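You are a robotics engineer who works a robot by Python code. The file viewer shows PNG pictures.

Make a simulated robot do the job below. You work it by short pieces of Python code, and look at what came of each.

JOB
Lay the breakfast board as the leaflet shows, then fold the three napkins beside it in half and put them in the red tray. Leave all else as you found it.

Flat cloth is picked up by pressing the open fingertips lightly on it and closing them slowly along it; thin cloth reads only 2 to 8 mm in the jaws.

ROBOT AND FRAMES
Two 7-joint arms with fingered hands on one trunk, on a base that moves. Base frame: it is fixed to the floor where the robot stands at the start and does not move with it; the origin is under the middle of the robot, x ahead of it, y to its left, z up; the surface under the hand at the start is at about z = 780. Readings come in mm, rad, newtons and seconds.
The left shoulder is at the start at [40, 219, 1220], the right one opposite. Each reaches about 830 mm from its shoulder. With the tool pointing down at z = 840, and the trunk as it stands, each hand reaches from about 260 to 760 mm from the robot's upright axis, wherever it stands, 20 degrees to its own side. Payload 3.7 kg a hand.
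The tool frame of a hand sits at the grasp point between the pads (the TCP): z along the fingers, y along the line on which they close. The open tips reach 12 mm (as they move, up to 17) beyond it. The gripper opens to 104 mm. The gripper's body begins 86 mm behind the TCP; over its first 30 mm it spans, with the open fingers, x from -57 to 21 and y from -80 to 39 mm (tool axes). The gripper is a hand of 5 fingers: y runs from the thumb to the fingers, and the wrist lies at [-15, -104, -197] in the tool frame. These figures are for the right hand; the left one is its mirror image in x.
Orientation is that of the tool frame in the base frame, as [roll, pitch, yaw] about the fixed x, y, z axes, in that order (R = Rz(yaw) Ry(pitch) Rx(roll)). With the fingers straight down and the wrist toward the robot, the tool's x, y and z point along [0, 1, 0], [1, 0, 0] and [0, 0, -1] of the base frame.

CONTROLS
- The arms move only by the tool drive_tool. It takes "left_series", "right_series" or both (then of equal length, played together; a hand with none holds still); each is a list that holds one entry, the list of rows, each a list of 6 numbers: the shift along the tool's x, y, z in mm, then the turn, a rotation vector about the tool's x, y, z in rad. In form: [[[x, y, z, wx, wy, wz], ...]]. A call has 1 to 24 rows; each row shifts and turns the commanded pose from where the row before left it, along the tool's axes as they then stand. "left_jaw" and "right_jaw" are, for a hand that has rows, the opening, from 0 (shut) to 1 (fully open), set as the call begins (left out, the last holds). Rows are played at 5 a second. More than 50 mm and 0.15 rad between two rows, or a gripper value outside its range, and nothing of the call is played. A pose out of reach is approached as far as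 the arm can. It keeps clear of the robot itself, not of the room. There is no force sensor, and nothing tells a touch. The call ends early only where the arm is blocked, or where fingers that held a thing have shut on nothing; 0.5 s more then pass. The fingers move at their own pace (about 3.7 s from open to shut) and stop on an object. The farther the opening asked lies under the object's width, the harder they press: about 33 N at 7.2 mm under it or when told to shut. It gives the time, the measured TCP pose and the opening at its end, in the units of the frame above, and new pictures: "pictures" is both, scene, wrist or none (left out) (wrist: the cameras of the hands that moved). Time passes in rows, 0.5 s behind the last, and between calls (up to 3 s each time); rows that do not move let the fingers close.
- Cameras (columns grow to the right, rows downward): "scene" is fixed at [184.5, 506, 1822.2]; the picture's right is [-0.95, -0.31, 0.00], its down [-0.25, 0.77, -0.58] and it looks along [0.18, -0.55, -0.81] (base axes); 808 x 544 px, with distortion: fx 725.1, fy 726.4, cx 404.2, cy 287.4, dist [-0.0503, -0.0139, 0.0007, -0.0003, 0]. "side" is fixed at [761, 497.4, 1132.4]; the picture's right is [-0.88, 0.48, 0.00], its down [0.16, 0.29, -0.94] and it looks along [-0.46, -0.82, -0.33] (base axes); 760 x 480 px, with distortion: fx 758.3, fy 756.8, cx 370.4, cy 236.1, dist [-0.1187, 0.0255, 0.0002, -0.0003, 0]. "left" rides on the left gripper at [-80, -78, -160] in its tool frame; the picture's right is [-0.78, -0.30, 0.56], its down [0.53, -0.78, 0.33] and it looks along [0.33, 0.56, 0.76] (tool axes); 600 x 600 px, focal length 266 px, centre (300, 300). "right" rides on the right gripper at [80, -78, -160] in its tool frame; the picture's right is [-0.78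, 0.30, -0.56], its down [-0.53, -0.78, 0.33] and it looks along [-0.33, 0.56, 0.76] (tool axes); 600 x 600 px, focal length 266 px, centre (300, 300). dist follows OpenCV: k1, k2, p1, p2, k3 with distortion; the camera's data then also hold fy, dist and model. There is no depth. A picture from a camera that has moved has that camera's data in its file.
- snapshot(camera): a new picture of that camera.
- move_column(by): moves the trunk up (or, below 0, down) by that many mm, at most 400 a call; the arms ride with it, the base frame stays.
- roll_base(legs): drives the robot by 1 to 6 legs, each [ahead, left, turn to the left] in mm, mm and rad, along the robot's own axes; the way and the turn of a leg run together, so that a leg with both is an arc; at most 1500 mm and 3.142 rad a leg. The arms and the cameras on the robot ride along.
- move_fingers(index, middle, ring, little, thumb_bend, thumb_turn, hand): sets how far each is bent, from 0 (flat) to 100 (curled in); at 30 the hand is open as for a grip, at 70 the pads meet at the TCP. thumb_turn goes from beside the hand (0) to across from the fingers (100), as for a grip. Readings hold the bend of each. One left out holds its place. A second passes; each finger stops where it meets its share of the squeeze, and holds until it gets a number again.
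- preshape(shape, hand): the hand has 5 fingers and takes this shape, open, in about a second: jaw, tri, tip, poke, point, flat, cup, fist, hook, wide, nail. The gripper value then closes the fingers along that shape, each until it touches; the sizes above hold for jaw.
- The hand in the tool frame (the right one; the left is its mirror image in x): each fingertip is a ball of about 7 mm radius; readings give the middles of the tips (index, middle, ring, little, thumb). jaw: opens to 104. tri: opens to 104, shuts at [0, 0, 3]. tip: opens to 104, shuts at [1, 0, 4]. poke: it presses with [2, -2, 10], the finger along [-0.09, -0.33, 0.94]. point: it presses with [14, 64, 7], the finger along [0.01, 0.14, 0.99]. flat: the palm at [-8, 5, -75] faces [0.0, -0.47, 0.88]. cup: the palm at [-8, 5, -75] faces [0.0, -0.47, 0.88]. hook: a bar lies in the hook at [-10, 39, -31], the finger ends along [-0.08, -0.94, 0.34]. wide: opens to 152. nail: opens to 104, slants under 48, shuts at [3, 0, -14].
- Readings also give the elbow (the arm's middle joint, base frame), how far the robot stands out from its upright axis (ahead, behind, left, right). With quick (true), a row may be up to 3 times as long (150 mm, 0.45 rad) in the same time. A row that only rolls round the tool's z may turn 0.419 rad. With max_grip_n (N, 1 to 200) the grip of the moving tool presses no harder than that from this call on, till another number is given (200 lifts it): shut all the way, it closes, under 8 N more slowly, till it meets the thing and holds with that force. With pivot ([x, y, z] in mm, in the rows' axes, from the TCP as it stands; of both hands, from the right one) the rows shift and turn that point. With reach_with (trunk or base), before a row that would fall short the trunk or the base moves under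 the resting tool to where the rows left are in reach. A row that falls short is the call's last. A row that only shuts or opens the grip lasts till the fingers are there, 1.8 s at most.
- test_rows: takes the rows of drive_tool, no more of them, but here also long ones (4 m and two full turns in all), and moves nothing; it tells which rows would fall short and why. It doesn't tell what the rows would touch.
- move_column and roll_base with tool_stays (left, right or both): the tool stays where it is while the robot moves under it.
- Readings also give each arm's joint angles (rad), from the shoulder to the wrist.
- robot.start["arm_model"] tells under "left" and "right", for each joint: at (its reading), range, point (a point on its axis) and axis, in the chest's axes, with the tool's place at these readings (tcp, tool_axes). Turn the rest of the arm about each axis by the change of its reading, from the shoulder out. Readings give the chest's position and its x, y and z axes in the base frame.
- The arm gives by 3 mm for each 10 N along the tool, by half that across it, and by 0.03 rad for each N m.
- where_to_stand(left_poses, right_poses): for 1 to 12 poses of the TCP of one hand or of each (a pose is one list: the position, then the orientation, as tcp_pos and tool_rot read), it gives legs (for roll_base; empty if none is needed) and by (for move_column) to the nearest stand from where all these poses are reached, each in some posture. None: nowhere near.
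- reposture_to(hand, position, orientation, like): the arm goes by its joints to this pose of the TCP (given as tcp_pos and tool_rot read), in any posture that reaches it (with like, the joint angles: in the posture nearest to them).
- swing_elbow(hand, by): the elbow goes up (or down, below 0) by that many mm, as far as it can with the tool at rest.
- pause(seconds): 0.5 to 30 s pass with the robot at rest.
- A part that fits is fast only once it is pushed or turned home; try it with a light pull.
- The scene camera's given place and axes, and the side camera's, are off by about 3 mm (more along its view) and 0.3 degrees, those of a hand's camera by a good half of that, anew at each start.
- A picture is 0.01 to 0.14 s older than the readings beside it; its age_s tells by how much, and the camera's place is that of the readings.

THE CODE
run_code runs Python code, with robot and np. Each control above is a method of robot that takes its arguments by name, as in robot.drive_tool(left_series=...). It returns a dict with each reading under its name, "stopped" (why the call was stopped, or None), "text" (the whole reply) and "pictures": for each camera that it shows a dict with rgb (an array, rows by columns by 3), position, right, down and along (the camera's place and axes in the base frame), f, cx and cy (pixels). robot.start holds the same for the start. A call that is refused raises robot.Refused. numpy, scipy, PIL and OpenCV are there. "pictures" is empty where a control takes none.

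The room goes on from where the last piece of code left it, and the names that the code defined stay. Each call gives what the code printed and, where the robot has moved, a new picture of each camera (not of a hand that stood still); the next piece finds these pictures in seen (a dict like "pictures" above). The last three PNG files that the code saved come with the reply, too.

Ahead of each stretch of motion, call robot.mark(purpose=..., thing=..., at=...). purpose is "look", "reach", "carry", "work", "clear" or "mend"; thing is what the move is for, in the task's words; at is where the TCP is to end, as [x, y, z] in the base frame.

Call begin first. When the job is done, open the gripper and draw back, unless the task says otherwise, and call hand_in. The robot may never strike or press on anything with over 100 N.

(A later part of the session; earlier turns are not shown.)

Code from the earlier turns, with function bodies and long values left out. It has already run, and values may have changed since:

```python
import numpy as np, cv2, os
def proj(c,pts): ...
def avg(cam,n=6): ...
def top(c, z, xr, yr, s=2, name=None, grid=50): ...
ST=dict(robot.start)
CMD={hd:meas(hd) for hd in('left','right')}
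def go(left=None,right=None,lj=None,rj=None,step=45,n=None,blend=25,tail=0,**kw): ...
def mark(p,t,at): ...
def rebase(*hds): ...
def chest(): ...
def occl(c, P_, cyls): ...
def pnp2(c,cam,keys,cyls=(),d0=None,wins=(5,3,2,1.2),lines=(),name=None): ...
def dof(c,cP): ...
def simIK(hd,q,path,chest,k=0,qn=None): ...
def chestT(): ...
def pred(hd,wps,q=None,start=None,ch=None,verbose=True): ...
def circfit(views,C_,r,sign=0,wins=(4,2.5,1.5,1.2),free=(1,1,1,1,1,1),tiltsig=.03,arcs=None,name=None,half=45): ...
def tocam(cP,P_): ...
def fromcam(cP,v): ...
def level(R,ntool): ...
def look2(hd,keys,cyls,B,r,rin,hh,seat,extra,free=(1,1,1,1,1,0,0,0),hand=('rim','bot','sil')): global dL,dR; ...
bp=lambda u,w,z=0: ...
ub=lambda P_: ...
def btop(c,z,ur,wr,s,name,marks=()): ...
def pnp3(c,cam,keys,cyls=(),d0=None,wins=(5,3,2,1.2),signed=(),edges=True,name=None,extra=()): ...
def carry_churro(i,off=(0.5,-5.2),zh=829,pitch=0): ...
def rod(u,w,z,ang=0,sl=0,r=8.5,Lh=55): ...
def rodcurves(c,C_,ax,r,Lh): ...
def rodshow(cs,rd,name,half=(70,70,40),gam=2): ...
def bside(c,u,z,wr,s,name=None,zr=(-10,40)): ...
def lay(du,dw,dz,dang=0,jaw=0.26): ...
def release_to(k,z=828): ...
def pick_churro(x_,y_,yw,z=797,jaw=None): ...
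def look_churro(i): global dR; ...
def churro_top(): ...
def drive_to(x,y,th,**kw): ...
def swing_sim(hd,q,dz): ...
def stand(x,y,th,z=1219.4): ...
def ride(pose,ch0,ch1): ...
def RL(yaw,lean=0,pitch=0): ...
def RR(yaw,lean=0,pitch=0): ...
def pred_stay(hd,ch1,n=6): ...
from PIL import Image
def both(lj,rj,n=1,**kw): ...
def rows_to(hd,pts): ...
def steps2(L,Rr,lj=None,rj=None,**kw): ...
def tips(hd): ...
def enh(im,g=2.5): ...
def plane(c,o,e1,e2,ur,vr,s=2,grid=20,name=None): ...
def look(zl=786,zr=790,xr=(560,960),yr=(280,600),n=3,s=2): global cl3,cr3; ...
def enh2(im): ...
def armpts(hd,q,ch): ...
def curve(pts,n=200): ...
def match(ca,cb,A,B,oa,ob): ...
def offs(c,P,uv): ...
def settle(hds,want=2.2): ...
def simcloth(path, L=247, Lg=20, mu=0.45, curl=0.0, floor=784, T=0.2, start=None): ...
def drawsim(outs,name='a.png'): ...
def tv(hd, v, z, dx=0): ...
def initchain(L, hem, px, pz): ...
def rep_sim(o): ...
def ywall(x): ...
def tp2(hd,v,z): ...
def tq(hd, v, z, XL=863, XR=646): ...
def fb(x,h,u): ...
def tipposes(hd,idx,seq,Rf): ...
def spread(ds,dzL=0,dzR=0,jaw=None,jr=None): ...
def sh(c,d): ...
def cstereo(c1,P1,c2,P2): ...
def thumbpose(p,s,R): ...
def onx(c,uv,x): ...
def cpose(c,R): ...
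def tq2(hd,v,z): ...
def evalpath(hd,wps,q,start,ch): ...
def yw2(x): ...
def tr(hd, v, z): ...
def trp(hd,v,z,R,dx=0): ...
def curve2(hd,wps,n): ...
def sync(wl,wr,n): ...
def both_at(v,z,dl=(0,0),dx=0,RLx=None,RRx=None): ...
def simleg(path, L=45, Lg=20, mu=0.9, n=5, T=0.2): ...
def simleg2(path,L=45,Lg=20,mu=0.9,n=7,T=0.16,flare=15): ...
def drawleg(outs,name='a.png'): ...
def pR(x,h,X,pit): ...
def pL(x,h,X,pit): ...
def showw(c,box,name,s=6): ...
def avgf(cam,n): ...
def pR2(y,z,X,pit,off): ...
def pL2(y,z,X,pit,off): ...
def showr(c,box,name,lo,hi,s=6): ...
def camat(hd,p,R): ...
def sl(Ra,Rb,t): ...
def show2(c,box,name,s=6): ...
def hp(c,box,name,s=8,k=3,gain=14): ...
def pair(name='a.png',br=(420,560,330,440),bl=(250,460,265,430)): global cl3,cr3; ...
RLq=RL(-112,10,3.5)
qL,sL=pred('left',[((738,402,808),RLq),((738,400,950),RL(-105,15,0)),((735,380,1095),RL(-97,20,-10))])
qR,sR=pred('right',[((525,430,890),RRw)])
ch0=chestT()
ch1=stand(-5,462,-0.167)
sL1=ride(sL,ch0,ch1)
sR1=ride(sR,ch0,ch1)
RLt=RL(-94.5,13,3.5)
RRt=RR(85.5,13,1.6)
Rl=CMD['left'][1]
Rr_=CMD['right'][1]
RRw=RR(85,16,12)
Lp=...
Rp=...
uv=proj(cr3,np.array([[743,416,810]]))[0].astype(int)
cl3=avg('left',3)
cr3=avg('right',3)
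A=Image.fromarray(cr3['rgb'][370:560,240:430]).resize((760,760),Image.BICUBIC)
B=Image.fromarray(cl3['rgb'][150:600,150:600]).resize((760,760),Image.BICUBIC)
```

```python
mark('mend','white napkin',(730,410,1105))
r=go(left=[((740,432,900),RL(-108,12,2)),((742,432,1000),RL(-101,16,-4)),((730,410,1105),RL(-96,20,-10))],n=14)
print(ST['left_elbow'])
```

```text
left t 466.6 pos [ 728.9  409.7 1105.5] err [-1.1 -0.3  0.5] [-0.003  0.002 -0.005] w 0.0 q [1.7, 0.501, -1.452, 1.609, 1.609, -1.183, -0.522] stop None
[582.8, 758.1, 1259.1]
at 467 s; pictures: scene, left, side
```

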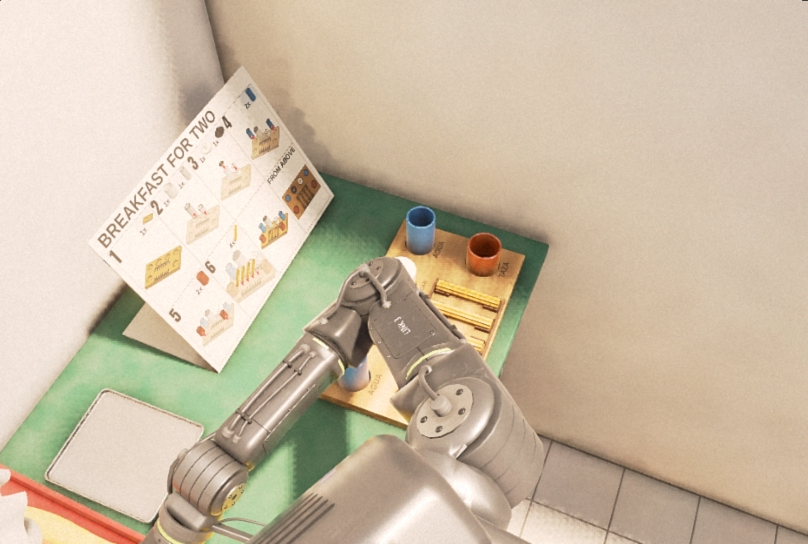

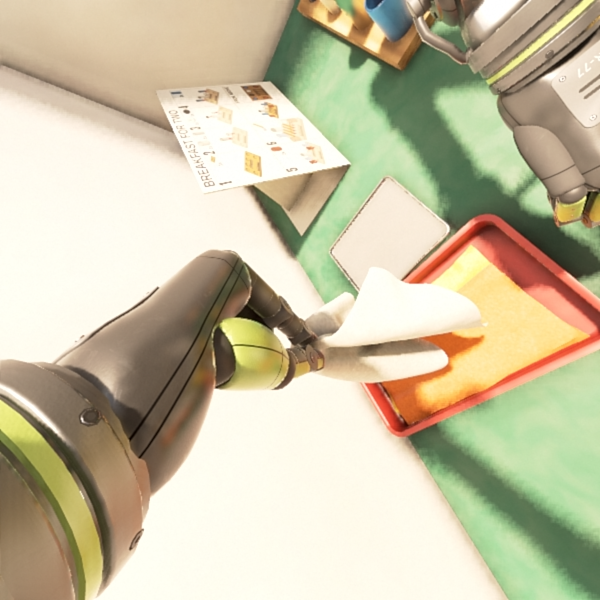

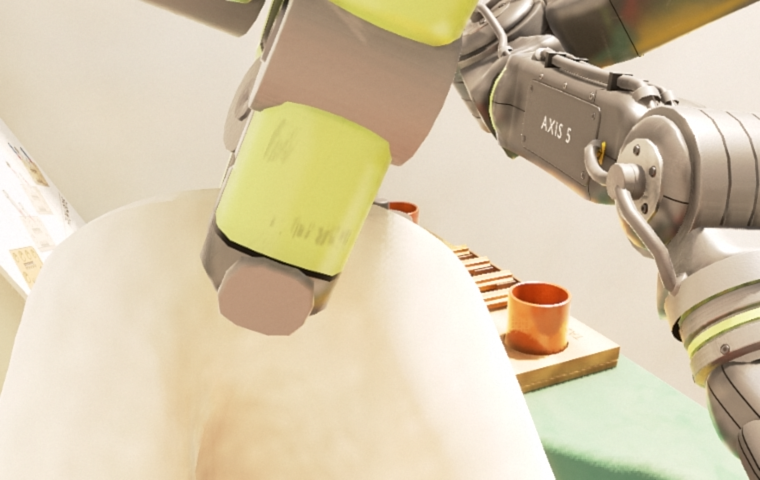

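```python
cl3=avg('left',5); cr3=avg('right',3)
t1=top(cl3,792,(580,930),(300,550),3)
Image.fromarray(t1).save('b.png')
Image.fromarray(cr3['rgb']).resize((1200,1200),Image.BICUBIC).save('a.png')
Image.fromarray(cl3['rgb'][190:450,280:600]).resize((1280,1040),Image.BICUBIC).save('c.png')
```

```text
at 470 s; pictures: b.png, a.png, c.png
```

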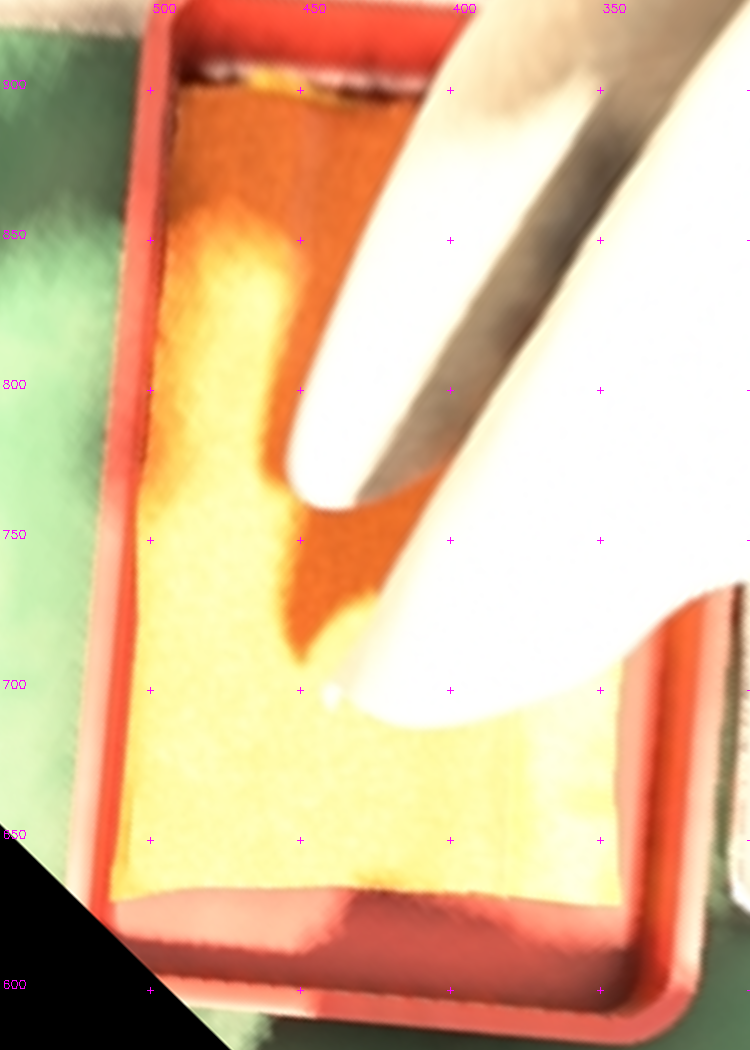

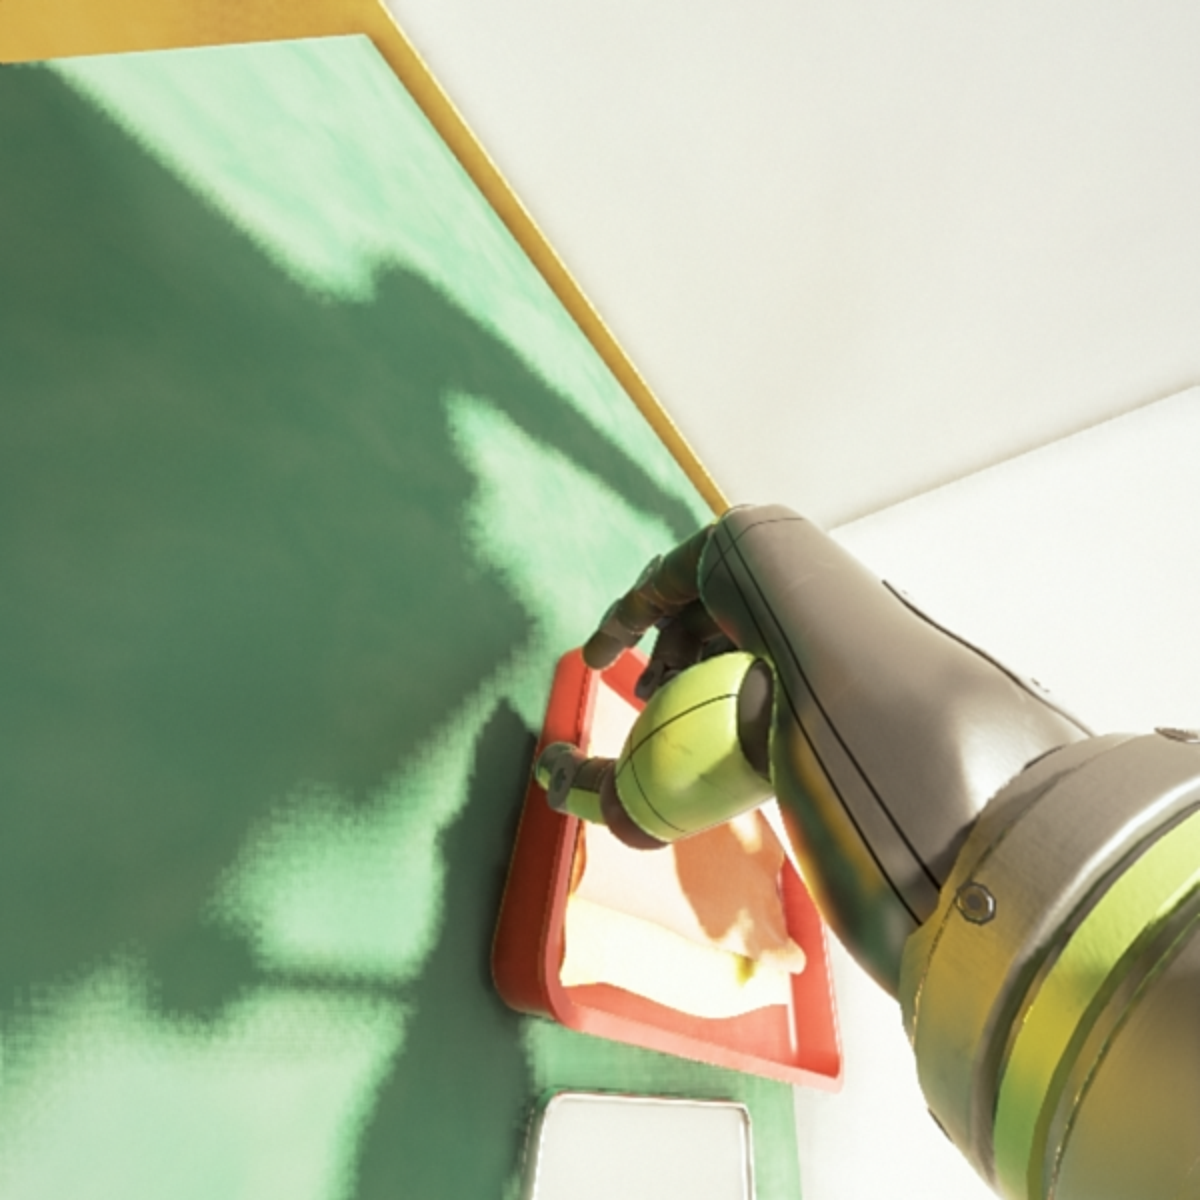

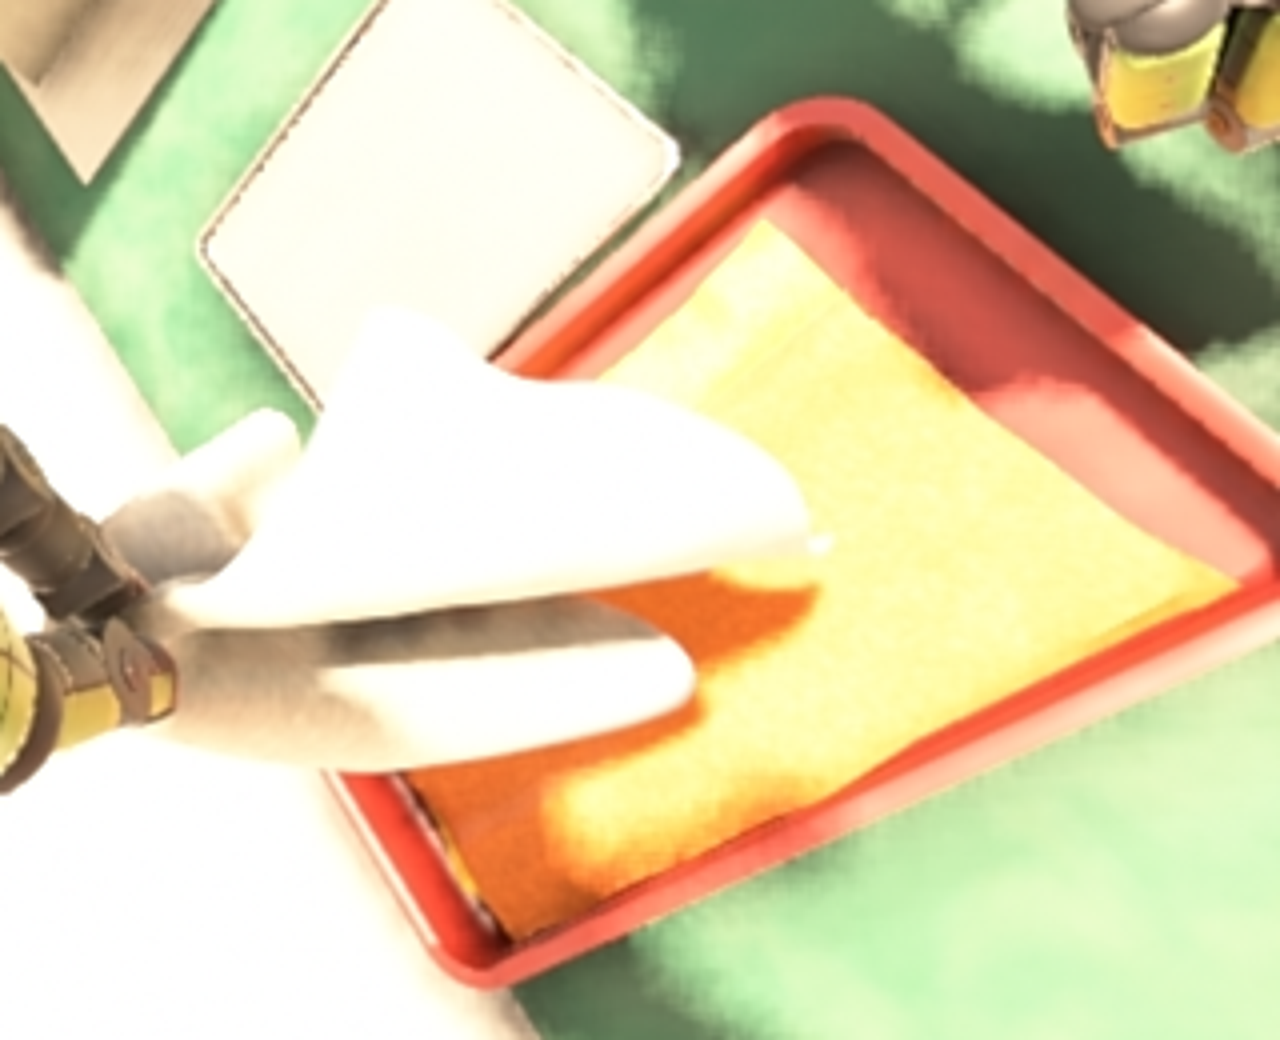

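```python
mark('mend','white napkin',(517,410,1105))
r=drive_to(-10,465,-0.167)
print(ST['left_elbow'],ST['right_elbow'])
RLt=RL(-94.5,8,0)
wp=[((503,478,1066),RL(-95,14,-6)),((500,440,1015),RL(-94.5,12,-4)),((500,215,800),RLt)]
pred('left',wp)
```

```text
None [-5.8, 463.7, -0.172] [518.8, 410.4, 1106.0] [324.6, 434.5, 881.0]
[373.0, 757.9, 1259.8] [165.8, 22.8, 1063.2]
[ 503.  478. 1066.] q [ 1.59  0.73 -1.44  1.74  1.68 -1.13 -0.58] elb [ 349.  825. 1228.] ey 756.0 825.0 ez 1228.0 margin j4 0.77 res 0.0
[ 500.  440. 1015.] q [ 1.5   0.64 -1.48  1.69  1.61 -1.02 -0.53] elb [ 361.  800. 1203.] ey 800.0 825.0 ez 1203.0 margin j4 0.77 res 0.0
[500. 215. 800.] q [ 1.12 -0.21 -1.5   0.58  1.62 -0.73 -0.94] elb [ 328.  544. 1086.] ey 544.0 800.0 ez 1086.0 margin j2 0.19 res 0.0
at 472 s; pictures: scene, right, left, side
```

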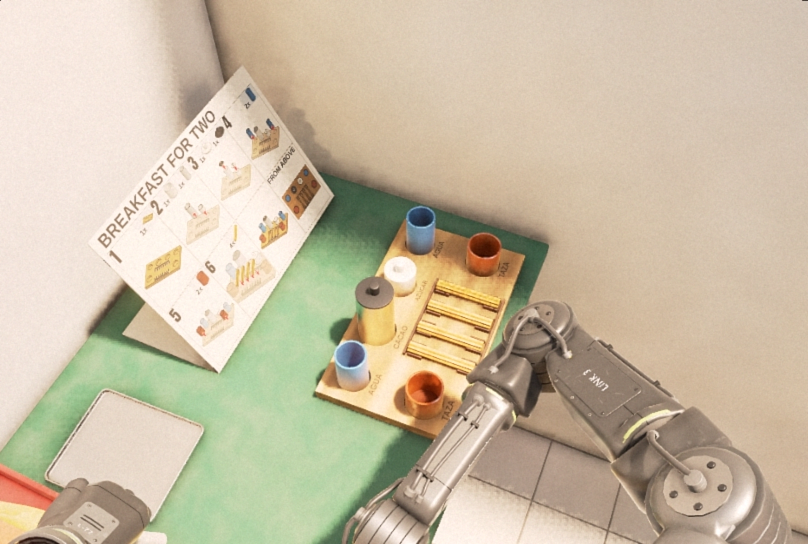

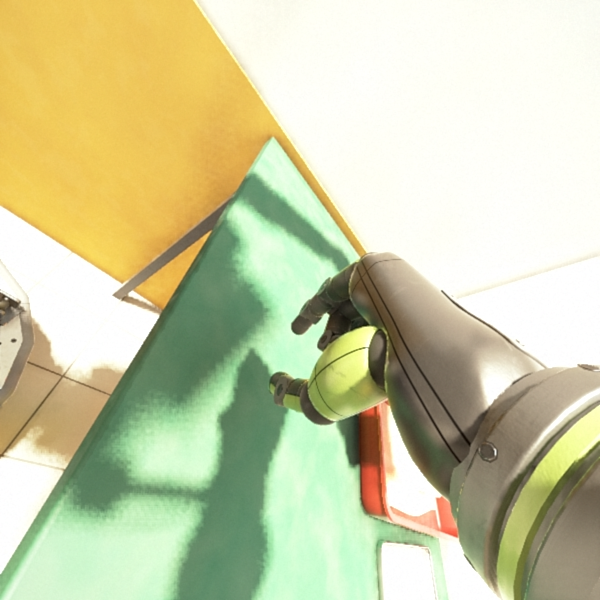

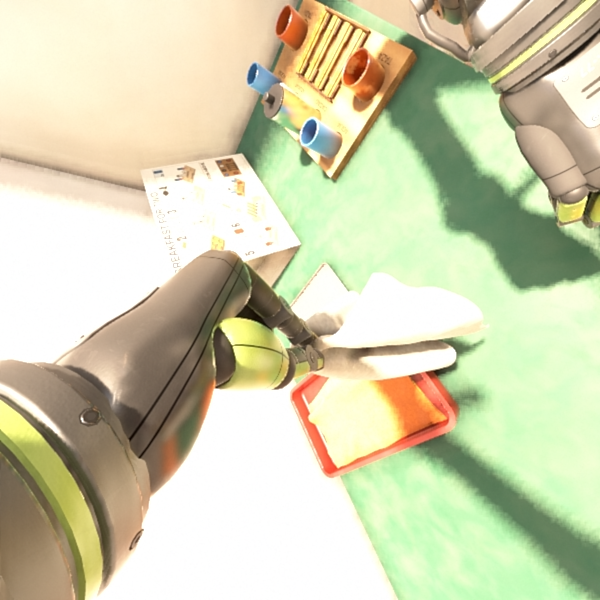

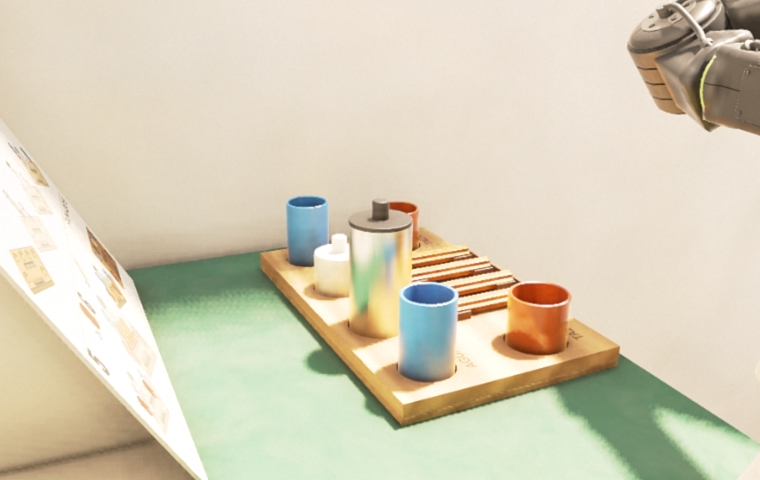

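```python
mark('mend','white napkin',(500,225,802))
r=go(left=[((503,470,1068),RL(-95,14,-6)),((500,432,1015),RL(-94.5,12,-4)),((500,225,802),RLt)],n=17)
mark('clear','white napkin',(540,330,900))
r=steps2([tuple(CMD['left'][0])]*2,None,lj=0.3)
r=go(left=[((502,228,850),RLt),((530,380,900),RL(-94.5,10,0))],n=9)
cl3=avg('left',3); cr3=avg('right',3)
t1=top(cl3,783,(330,640),(170,540),2); t2=top(cr3,788,(330,640),(170,540),2)
Image.fromarray(np.hstack([t1,t2])).save('b.png')
```

```text
left t 476.9 pos [500.5 225.5 801.2] err [ 0.5  0.5 -0.8] [ 0.001 -0.003  0.005] w 0.0 q [1.115, -0.131, -1.511, 0.709, 1.555, -0.726, -0.855] stop None
left t 478.1 pos [500.8 225.  801.8] err [ 0.8  0.  -0.2] [ 0.001 -0.001  0.005] w 31.7 q [1.115, -0.134, -1.508, 0.702, 1.557, -0.728, -0.859] stop None
left t 480.5 pos [530.4 380.8 900.3] err [0.4 0.8 0.3] [-0.001  0.006 -0.002] w 31.6 q [1.265, 0.429, -1.482, 1.358, 1.578, -0.852, -0.723] stop None
at 481 s; pictures: scene, left, side, b.png
```

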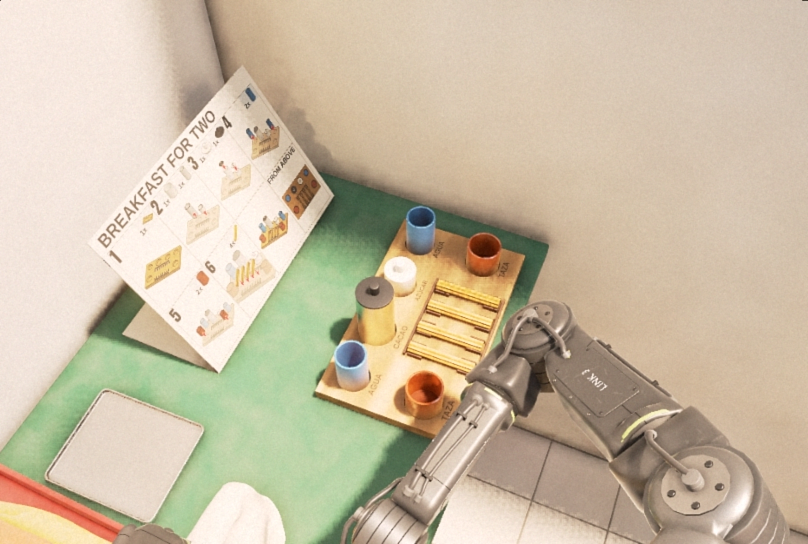

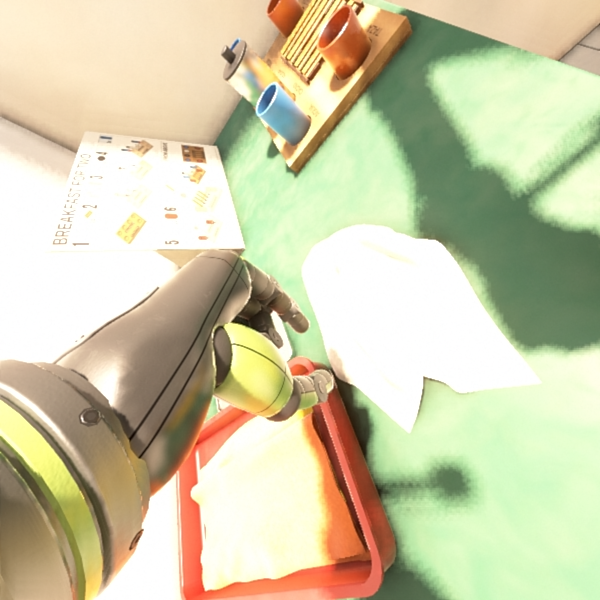

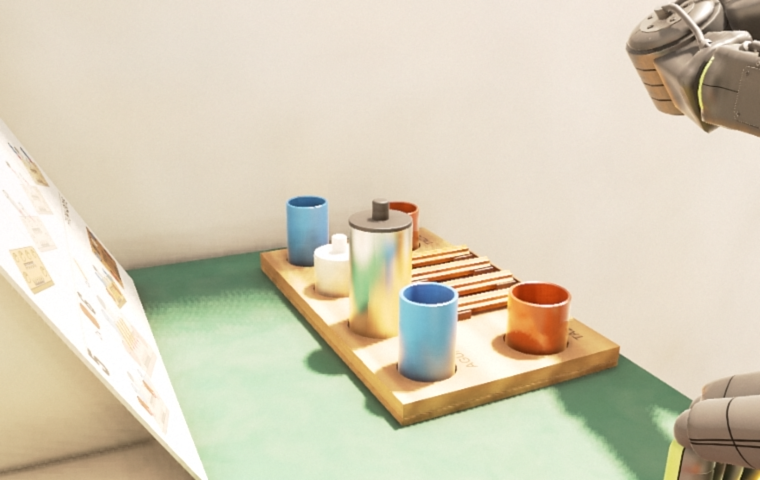

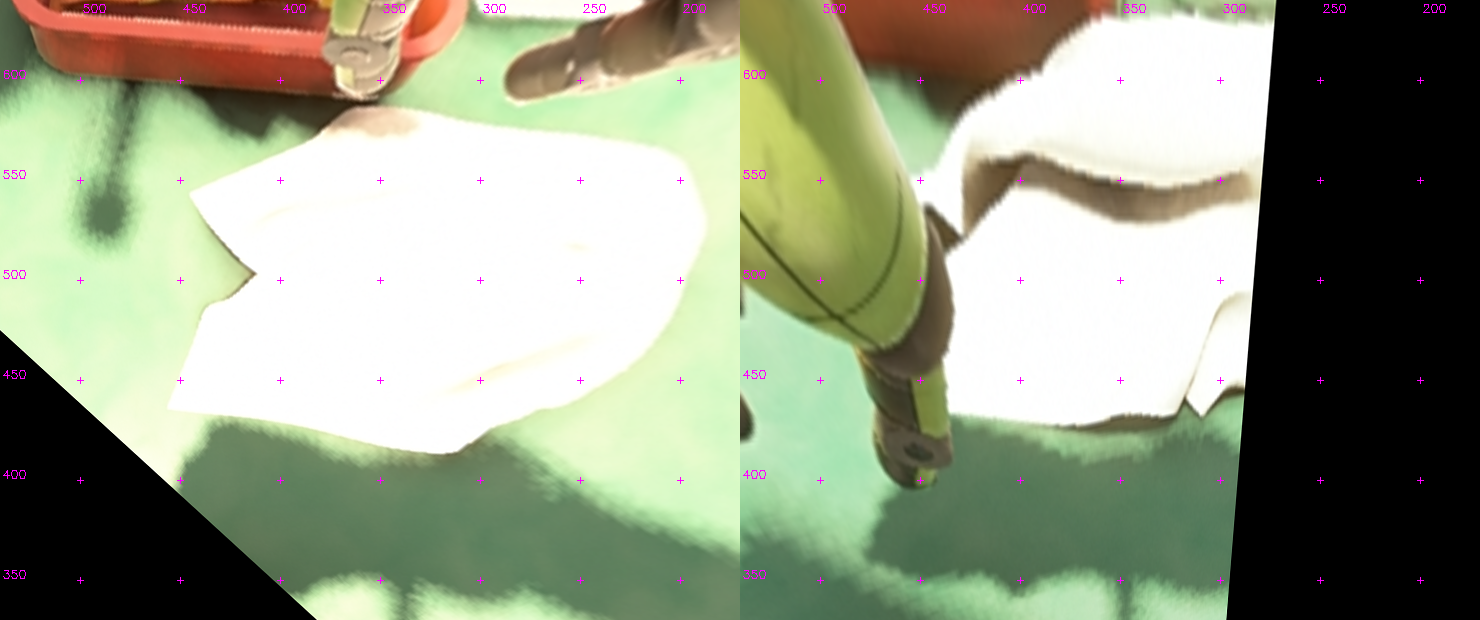

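```python
cl3=avg('left',12); cr3=avg('right',8)
showr(cl3,(290,210,560,450),'a.png',225,256,5)
uv=proj(cr3,np.array([[441,470,788],[549,460,788],[500,300,788]])); print(uv)
Image.fromarray(cr3['rgb'][360:600,230:470]).resize((1200,1200),Image.BICUBIC).save('b.png')
cs_=avg('scene',4); Image.fromarray(cs_['rgb'][460:544,160:310]).resize((1200,672),Image.BICUBIC).save('c.png')
```

```text
[[295.56541308 381.65168307]
 [340.23622478 415.26873863]
 [316.30026965 573.99994691]]
at 481 s; pictures: a.png, b.png, c.png
```

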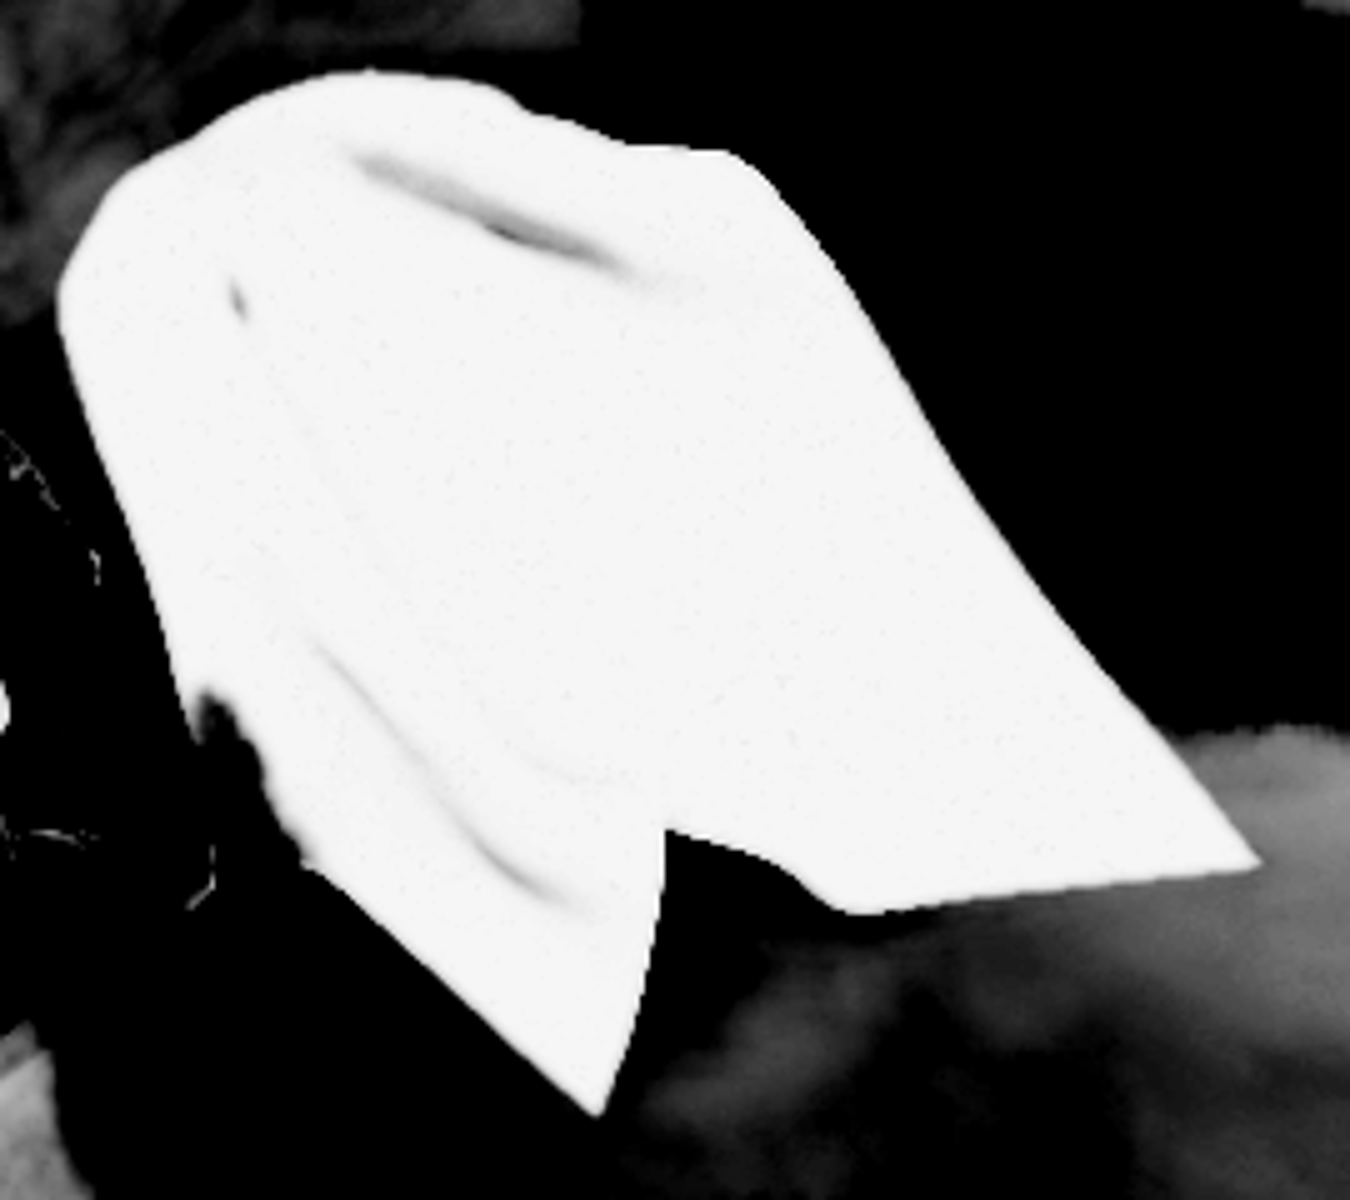

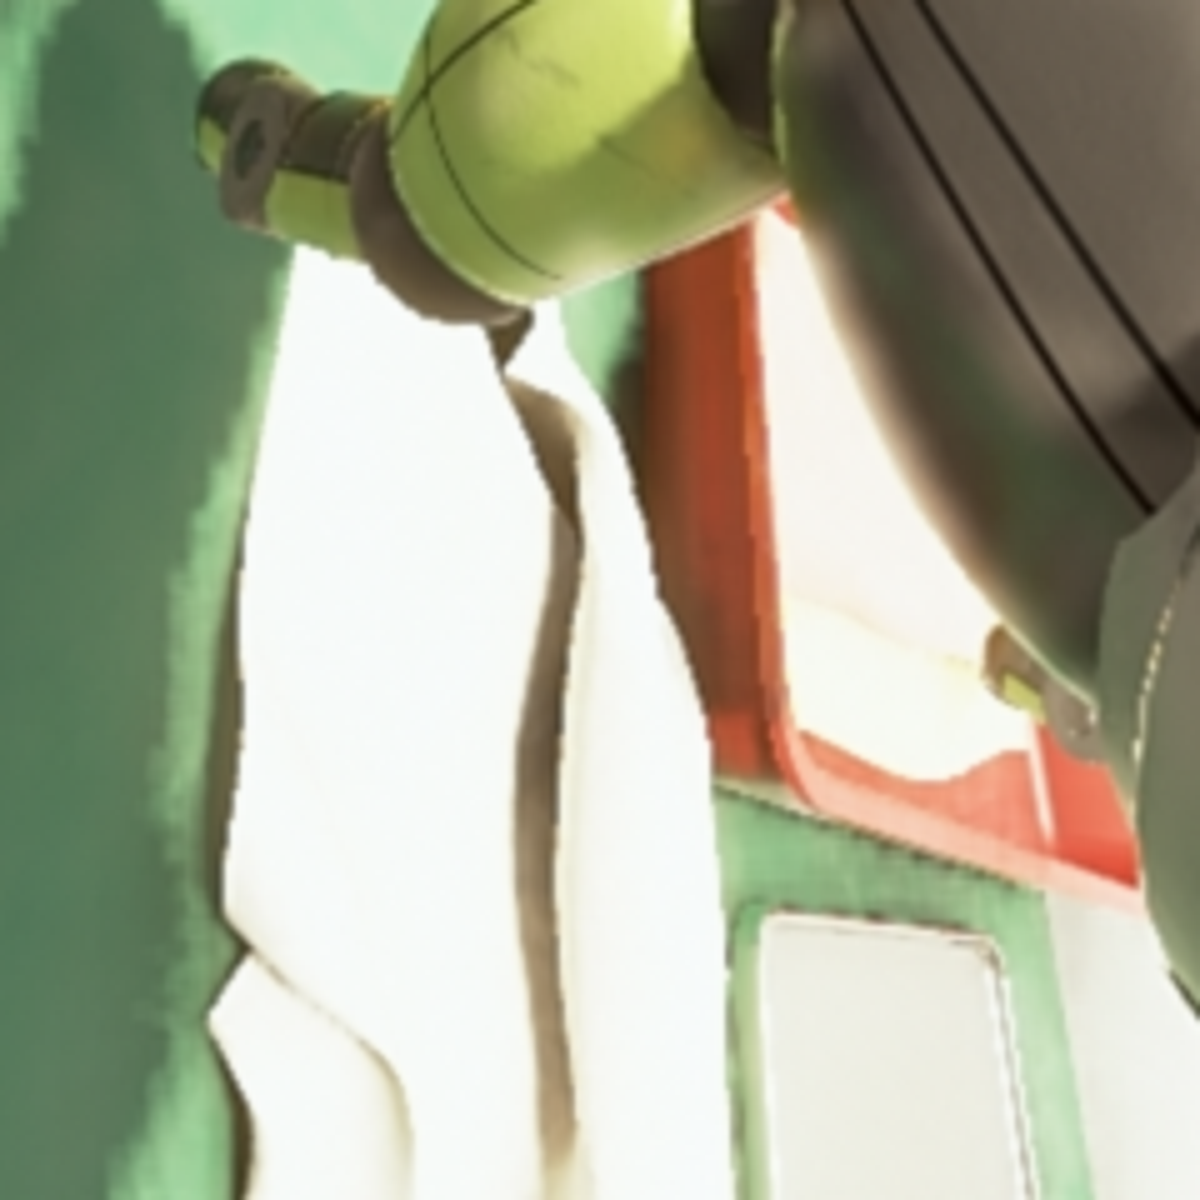

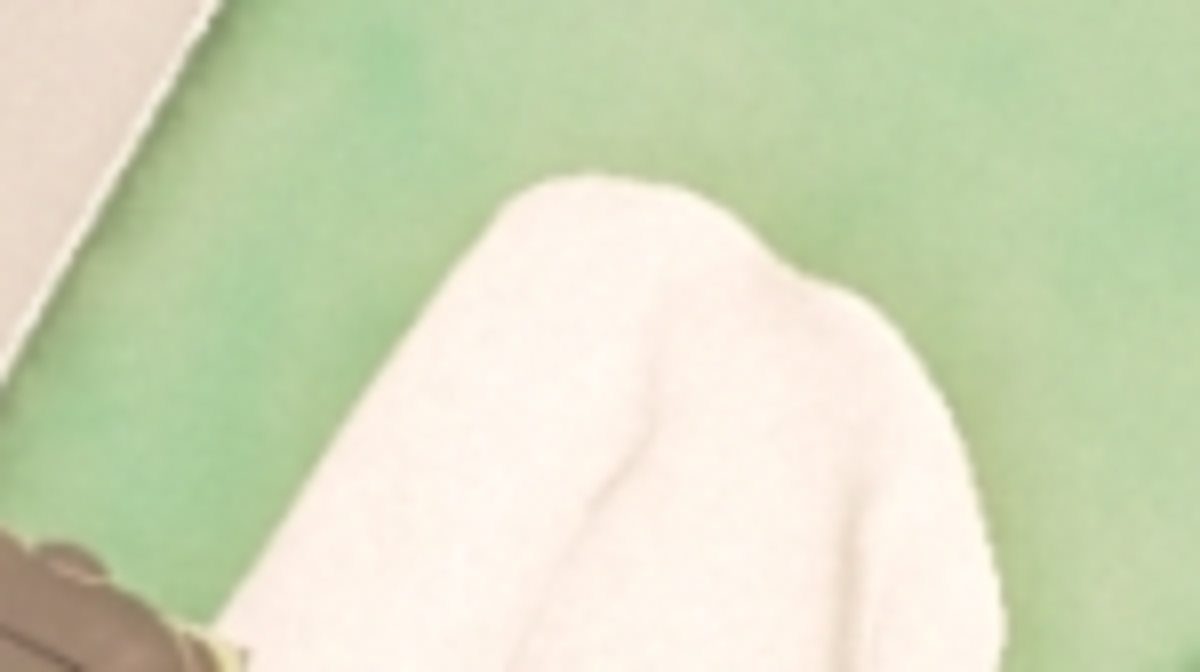

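```python
mark('mend','white napkin',(462,438,796))
RRt=RR(85.5,13,1.6); RLt=RL(-94.5,13,3.0)
rebase('right')
Rl=CMD['left'][1]; Rr_=CMD['right'][1]
Lp=[((536,383,902),Rl),((556,392,908),sl(Rl,RLt,.2)),((585,405,915),sl(Rl,RLt,.5)),((612,418,921),sl(Rl,RLt,.75)),((630,427,924),sl(Rl,RLt,.95))]+[((635,430,925),RLt)]*5
Rp=[((326,434.5,880),Rr_),((338,435,875),sl(Rr_,RRt,.1)),((362,435.5,865),sl(Rr_,RRt,.3)),((393,436,852),sl(Rr_,RRt,.5)),((423,437,838),sl(Rr_,RRt,.72)),((447,437.5,825),sl(Rr_,RRt,.9)),((459,438,814),RRt),((462,438,806),RRt),((462,438,801),RRt),((462,438,799),RRt)]
r=steps2(Lp,Rp,rj=0.24); tips('right')
cr3=avg('right',3)
t2=top(cr3,788,(370,600),(330,520),4); Image.fromarray(t2).save('b.png')
```

```text
left t 483.7 pos [635.6 431.1 924.7] err [ 0.6  1.1 -0.3] [ 0.    -0.001 -0.004] w 31.6 q [1.285, 0.368, -1.323, 0.913, 1.805, -0.983, -1.213] stop None
right t 483.7 pos [462.1 438.6 799. ] err [0.1 0.6 0. ] [-0.002 -0.    -0.   ] w 25.1 q [1.04, 0.342, -1.539, 1.419, 1.353, -0.682, -0.759] stop None
right tool [[-0.4, 20.3, 3.9], [-0.1, -21.4, 2.9]] base [[465.0, 458.8, 795.8], [461.2, 417.3, 795.6]]
at 484 s; pictures: scene, right, left, side, b.png
```

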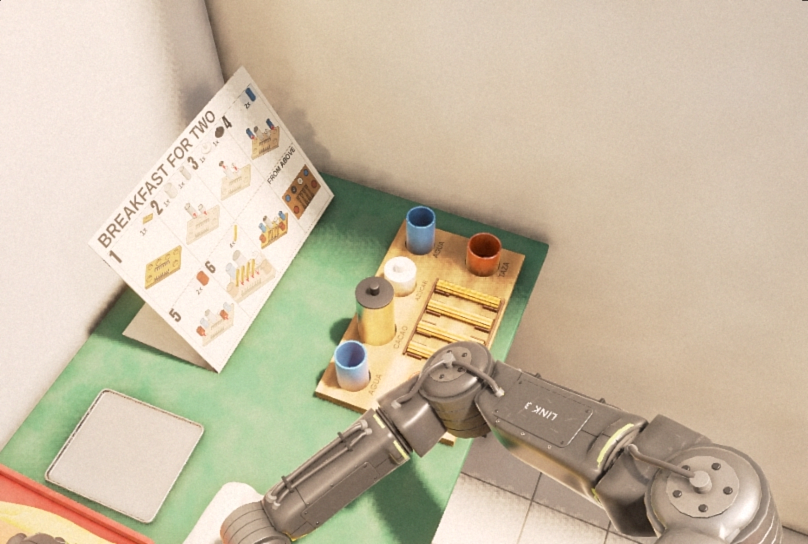

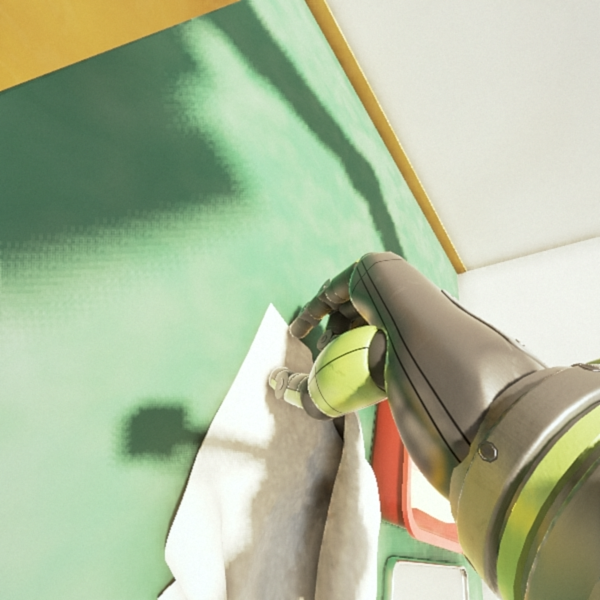

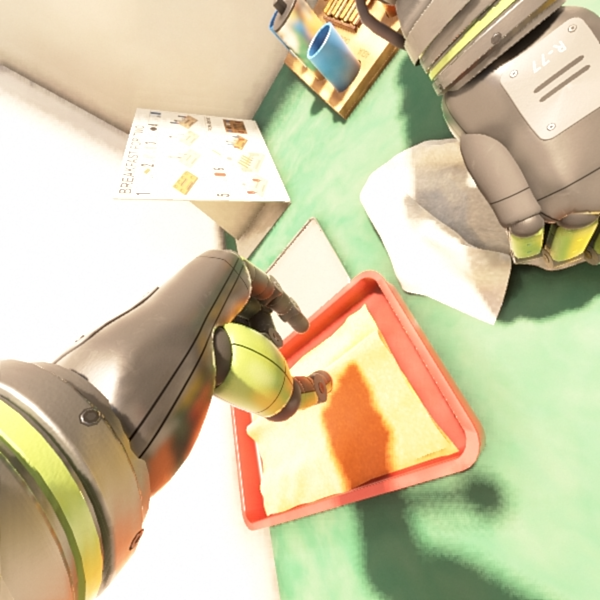

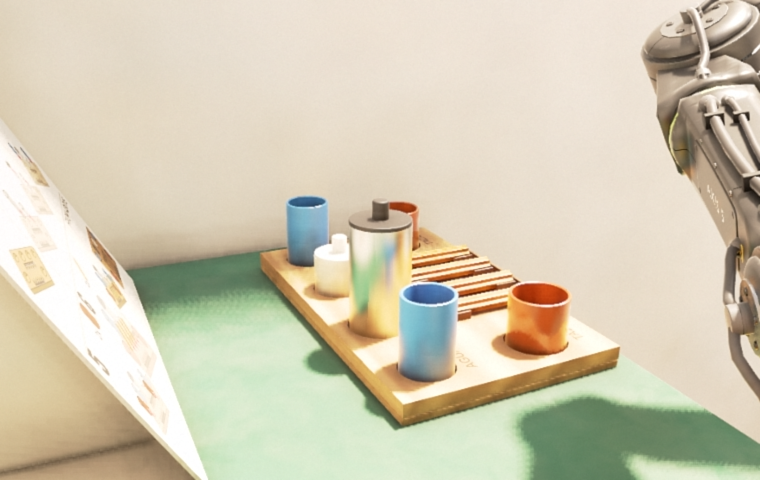

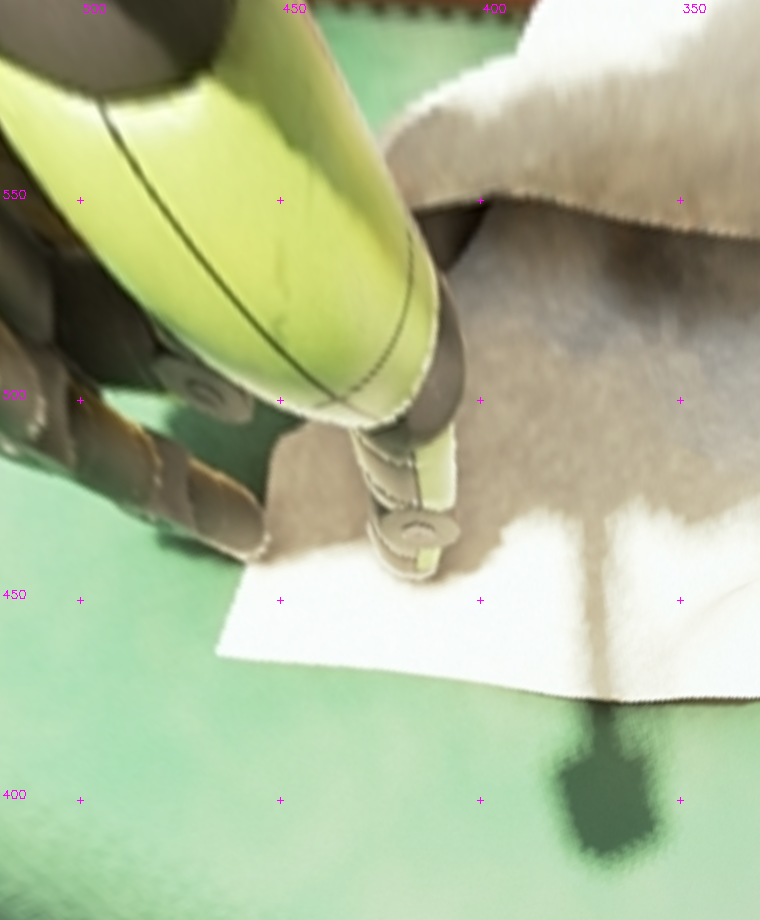

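```python
r=steps2(None,[(460,431,798),(460,430,795)]); tips('right')
settle(['right'],2.0); tips('right')
r=steps2(None,[tuple(CMD['right'][0])]*5,rj=0.0,max_grip_n=8.5); tips('right')
cr3=avg('right',2); Image.fromarray(cr3['rgb'][270:470,200:400]).resize((800,800),Image.BICUBIC).save('a.png')
```

```text
right t 484.6 pos [460.2 430.8 797.9] err [0.2 0.8 2.9] [-0.002 -0.002 -0.   ] w 25.2 q [1.051, 0.363, -1.56, 1.431, 1.374, -0.665, -0.77] stop None
right tool [[-0.4, 20.3, 3.9], [0.2, -19.3, 2.5]] base [[463.1, 451.0, 794.7], [459.1, 411.6, 794.9]]
right tool [[-0.4, 20.3, 3.9], [0.2, -19.3, 2.5]] base [[463.1, 451.0, 794.7], [459.1, 411.6, 794.9]]
right t 487.1 pos [460.2 427.9 798. ] err [ 0.2 -2.1  3. ] [-0.005 -0.001 -0.002] w 0.0 q [1.052, 0.367, -1.562, 1.431, 1.372, -0.668, -0.768] stop None
right tool [[5.0, 1.3, 3.9], [-2.0, -6.1, 3.8]] base [[456.3, 429.6, 793.1], [462.5, 421.7, 794.6]]
at 487 s; pictures: scene, right, side, a.png
```

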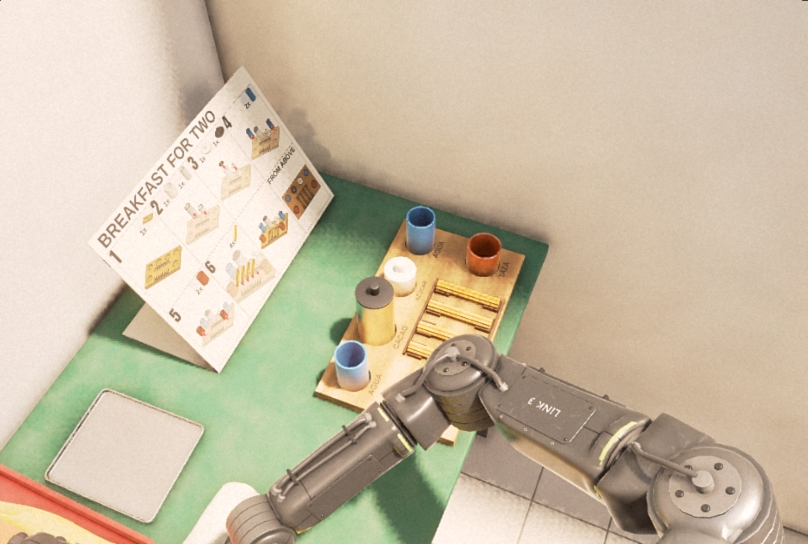

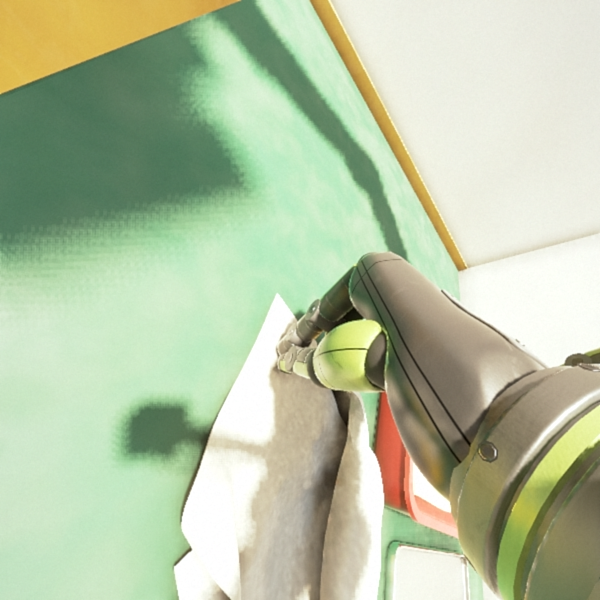

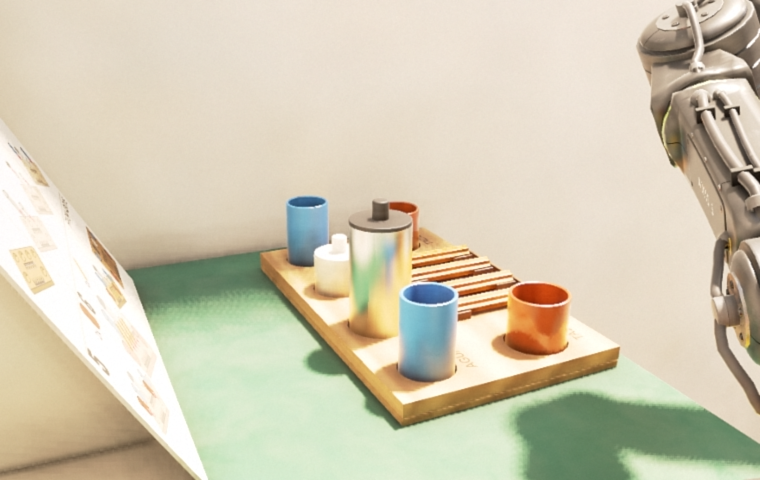

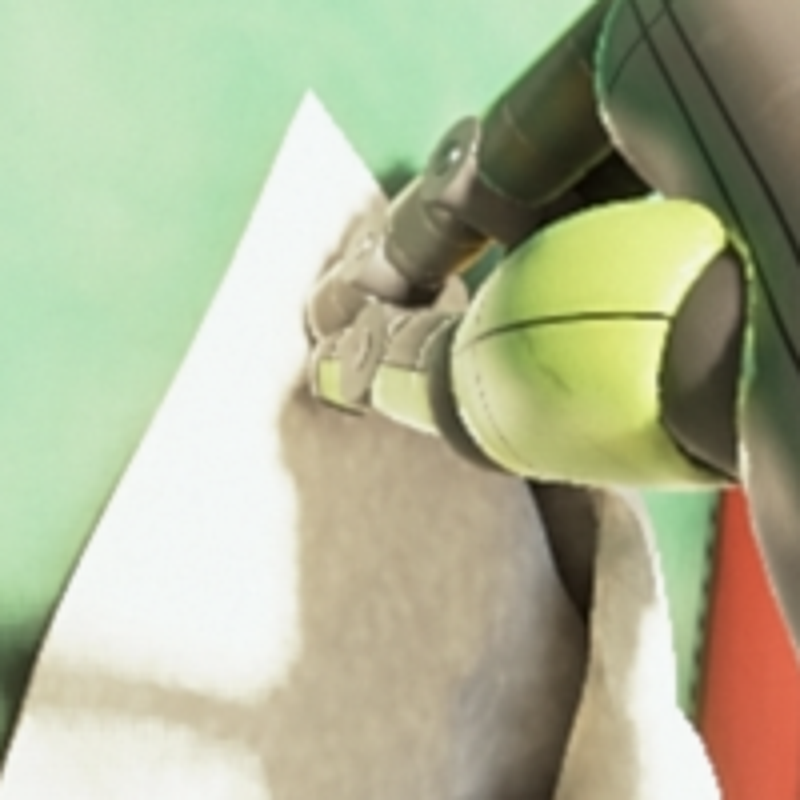

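```python
RRt=RR(85.5,13,-1.3)
r=steps2(None,[((460,430,800),CMD['right'][1]),((460,431,802),RRt)])
r=steps2(None,[((460,432,802),RRt)]*3,rj=0.3); tips('right')
cr3=avg('right',3)
t2=top(cr3,788,(370,600),(330,520),4); Image.fromarray(t2).save('b.png')
```

```text
right t 489.1 pos [460.2 430.5 801.9] err [ 0.2 -0.5 -0.1] [-0.001 -0.003 -0.   ] w 0.0 q [1.077, 0.347, -1.578, 1.445, 1.318, -0.707, -0.696] stop None
right t 490.1 pos [460.  431.3 801.3] err [ 0.  -0.7 -0.7] [-0.001 -0.003 -0.   ] w 30.4 q [1.077, 0.346, -1.578, 1.443, 1.316, -0.707, -0.695] stop None
right tool [[0.5, 22.7, 4.1], [0.1, -23.1, 3.7]] base [[462.2, 453.8, 796.7], [458.9, 408.1, 798.2]]
at 490 s; pictures: scene, right, side, b.png
```

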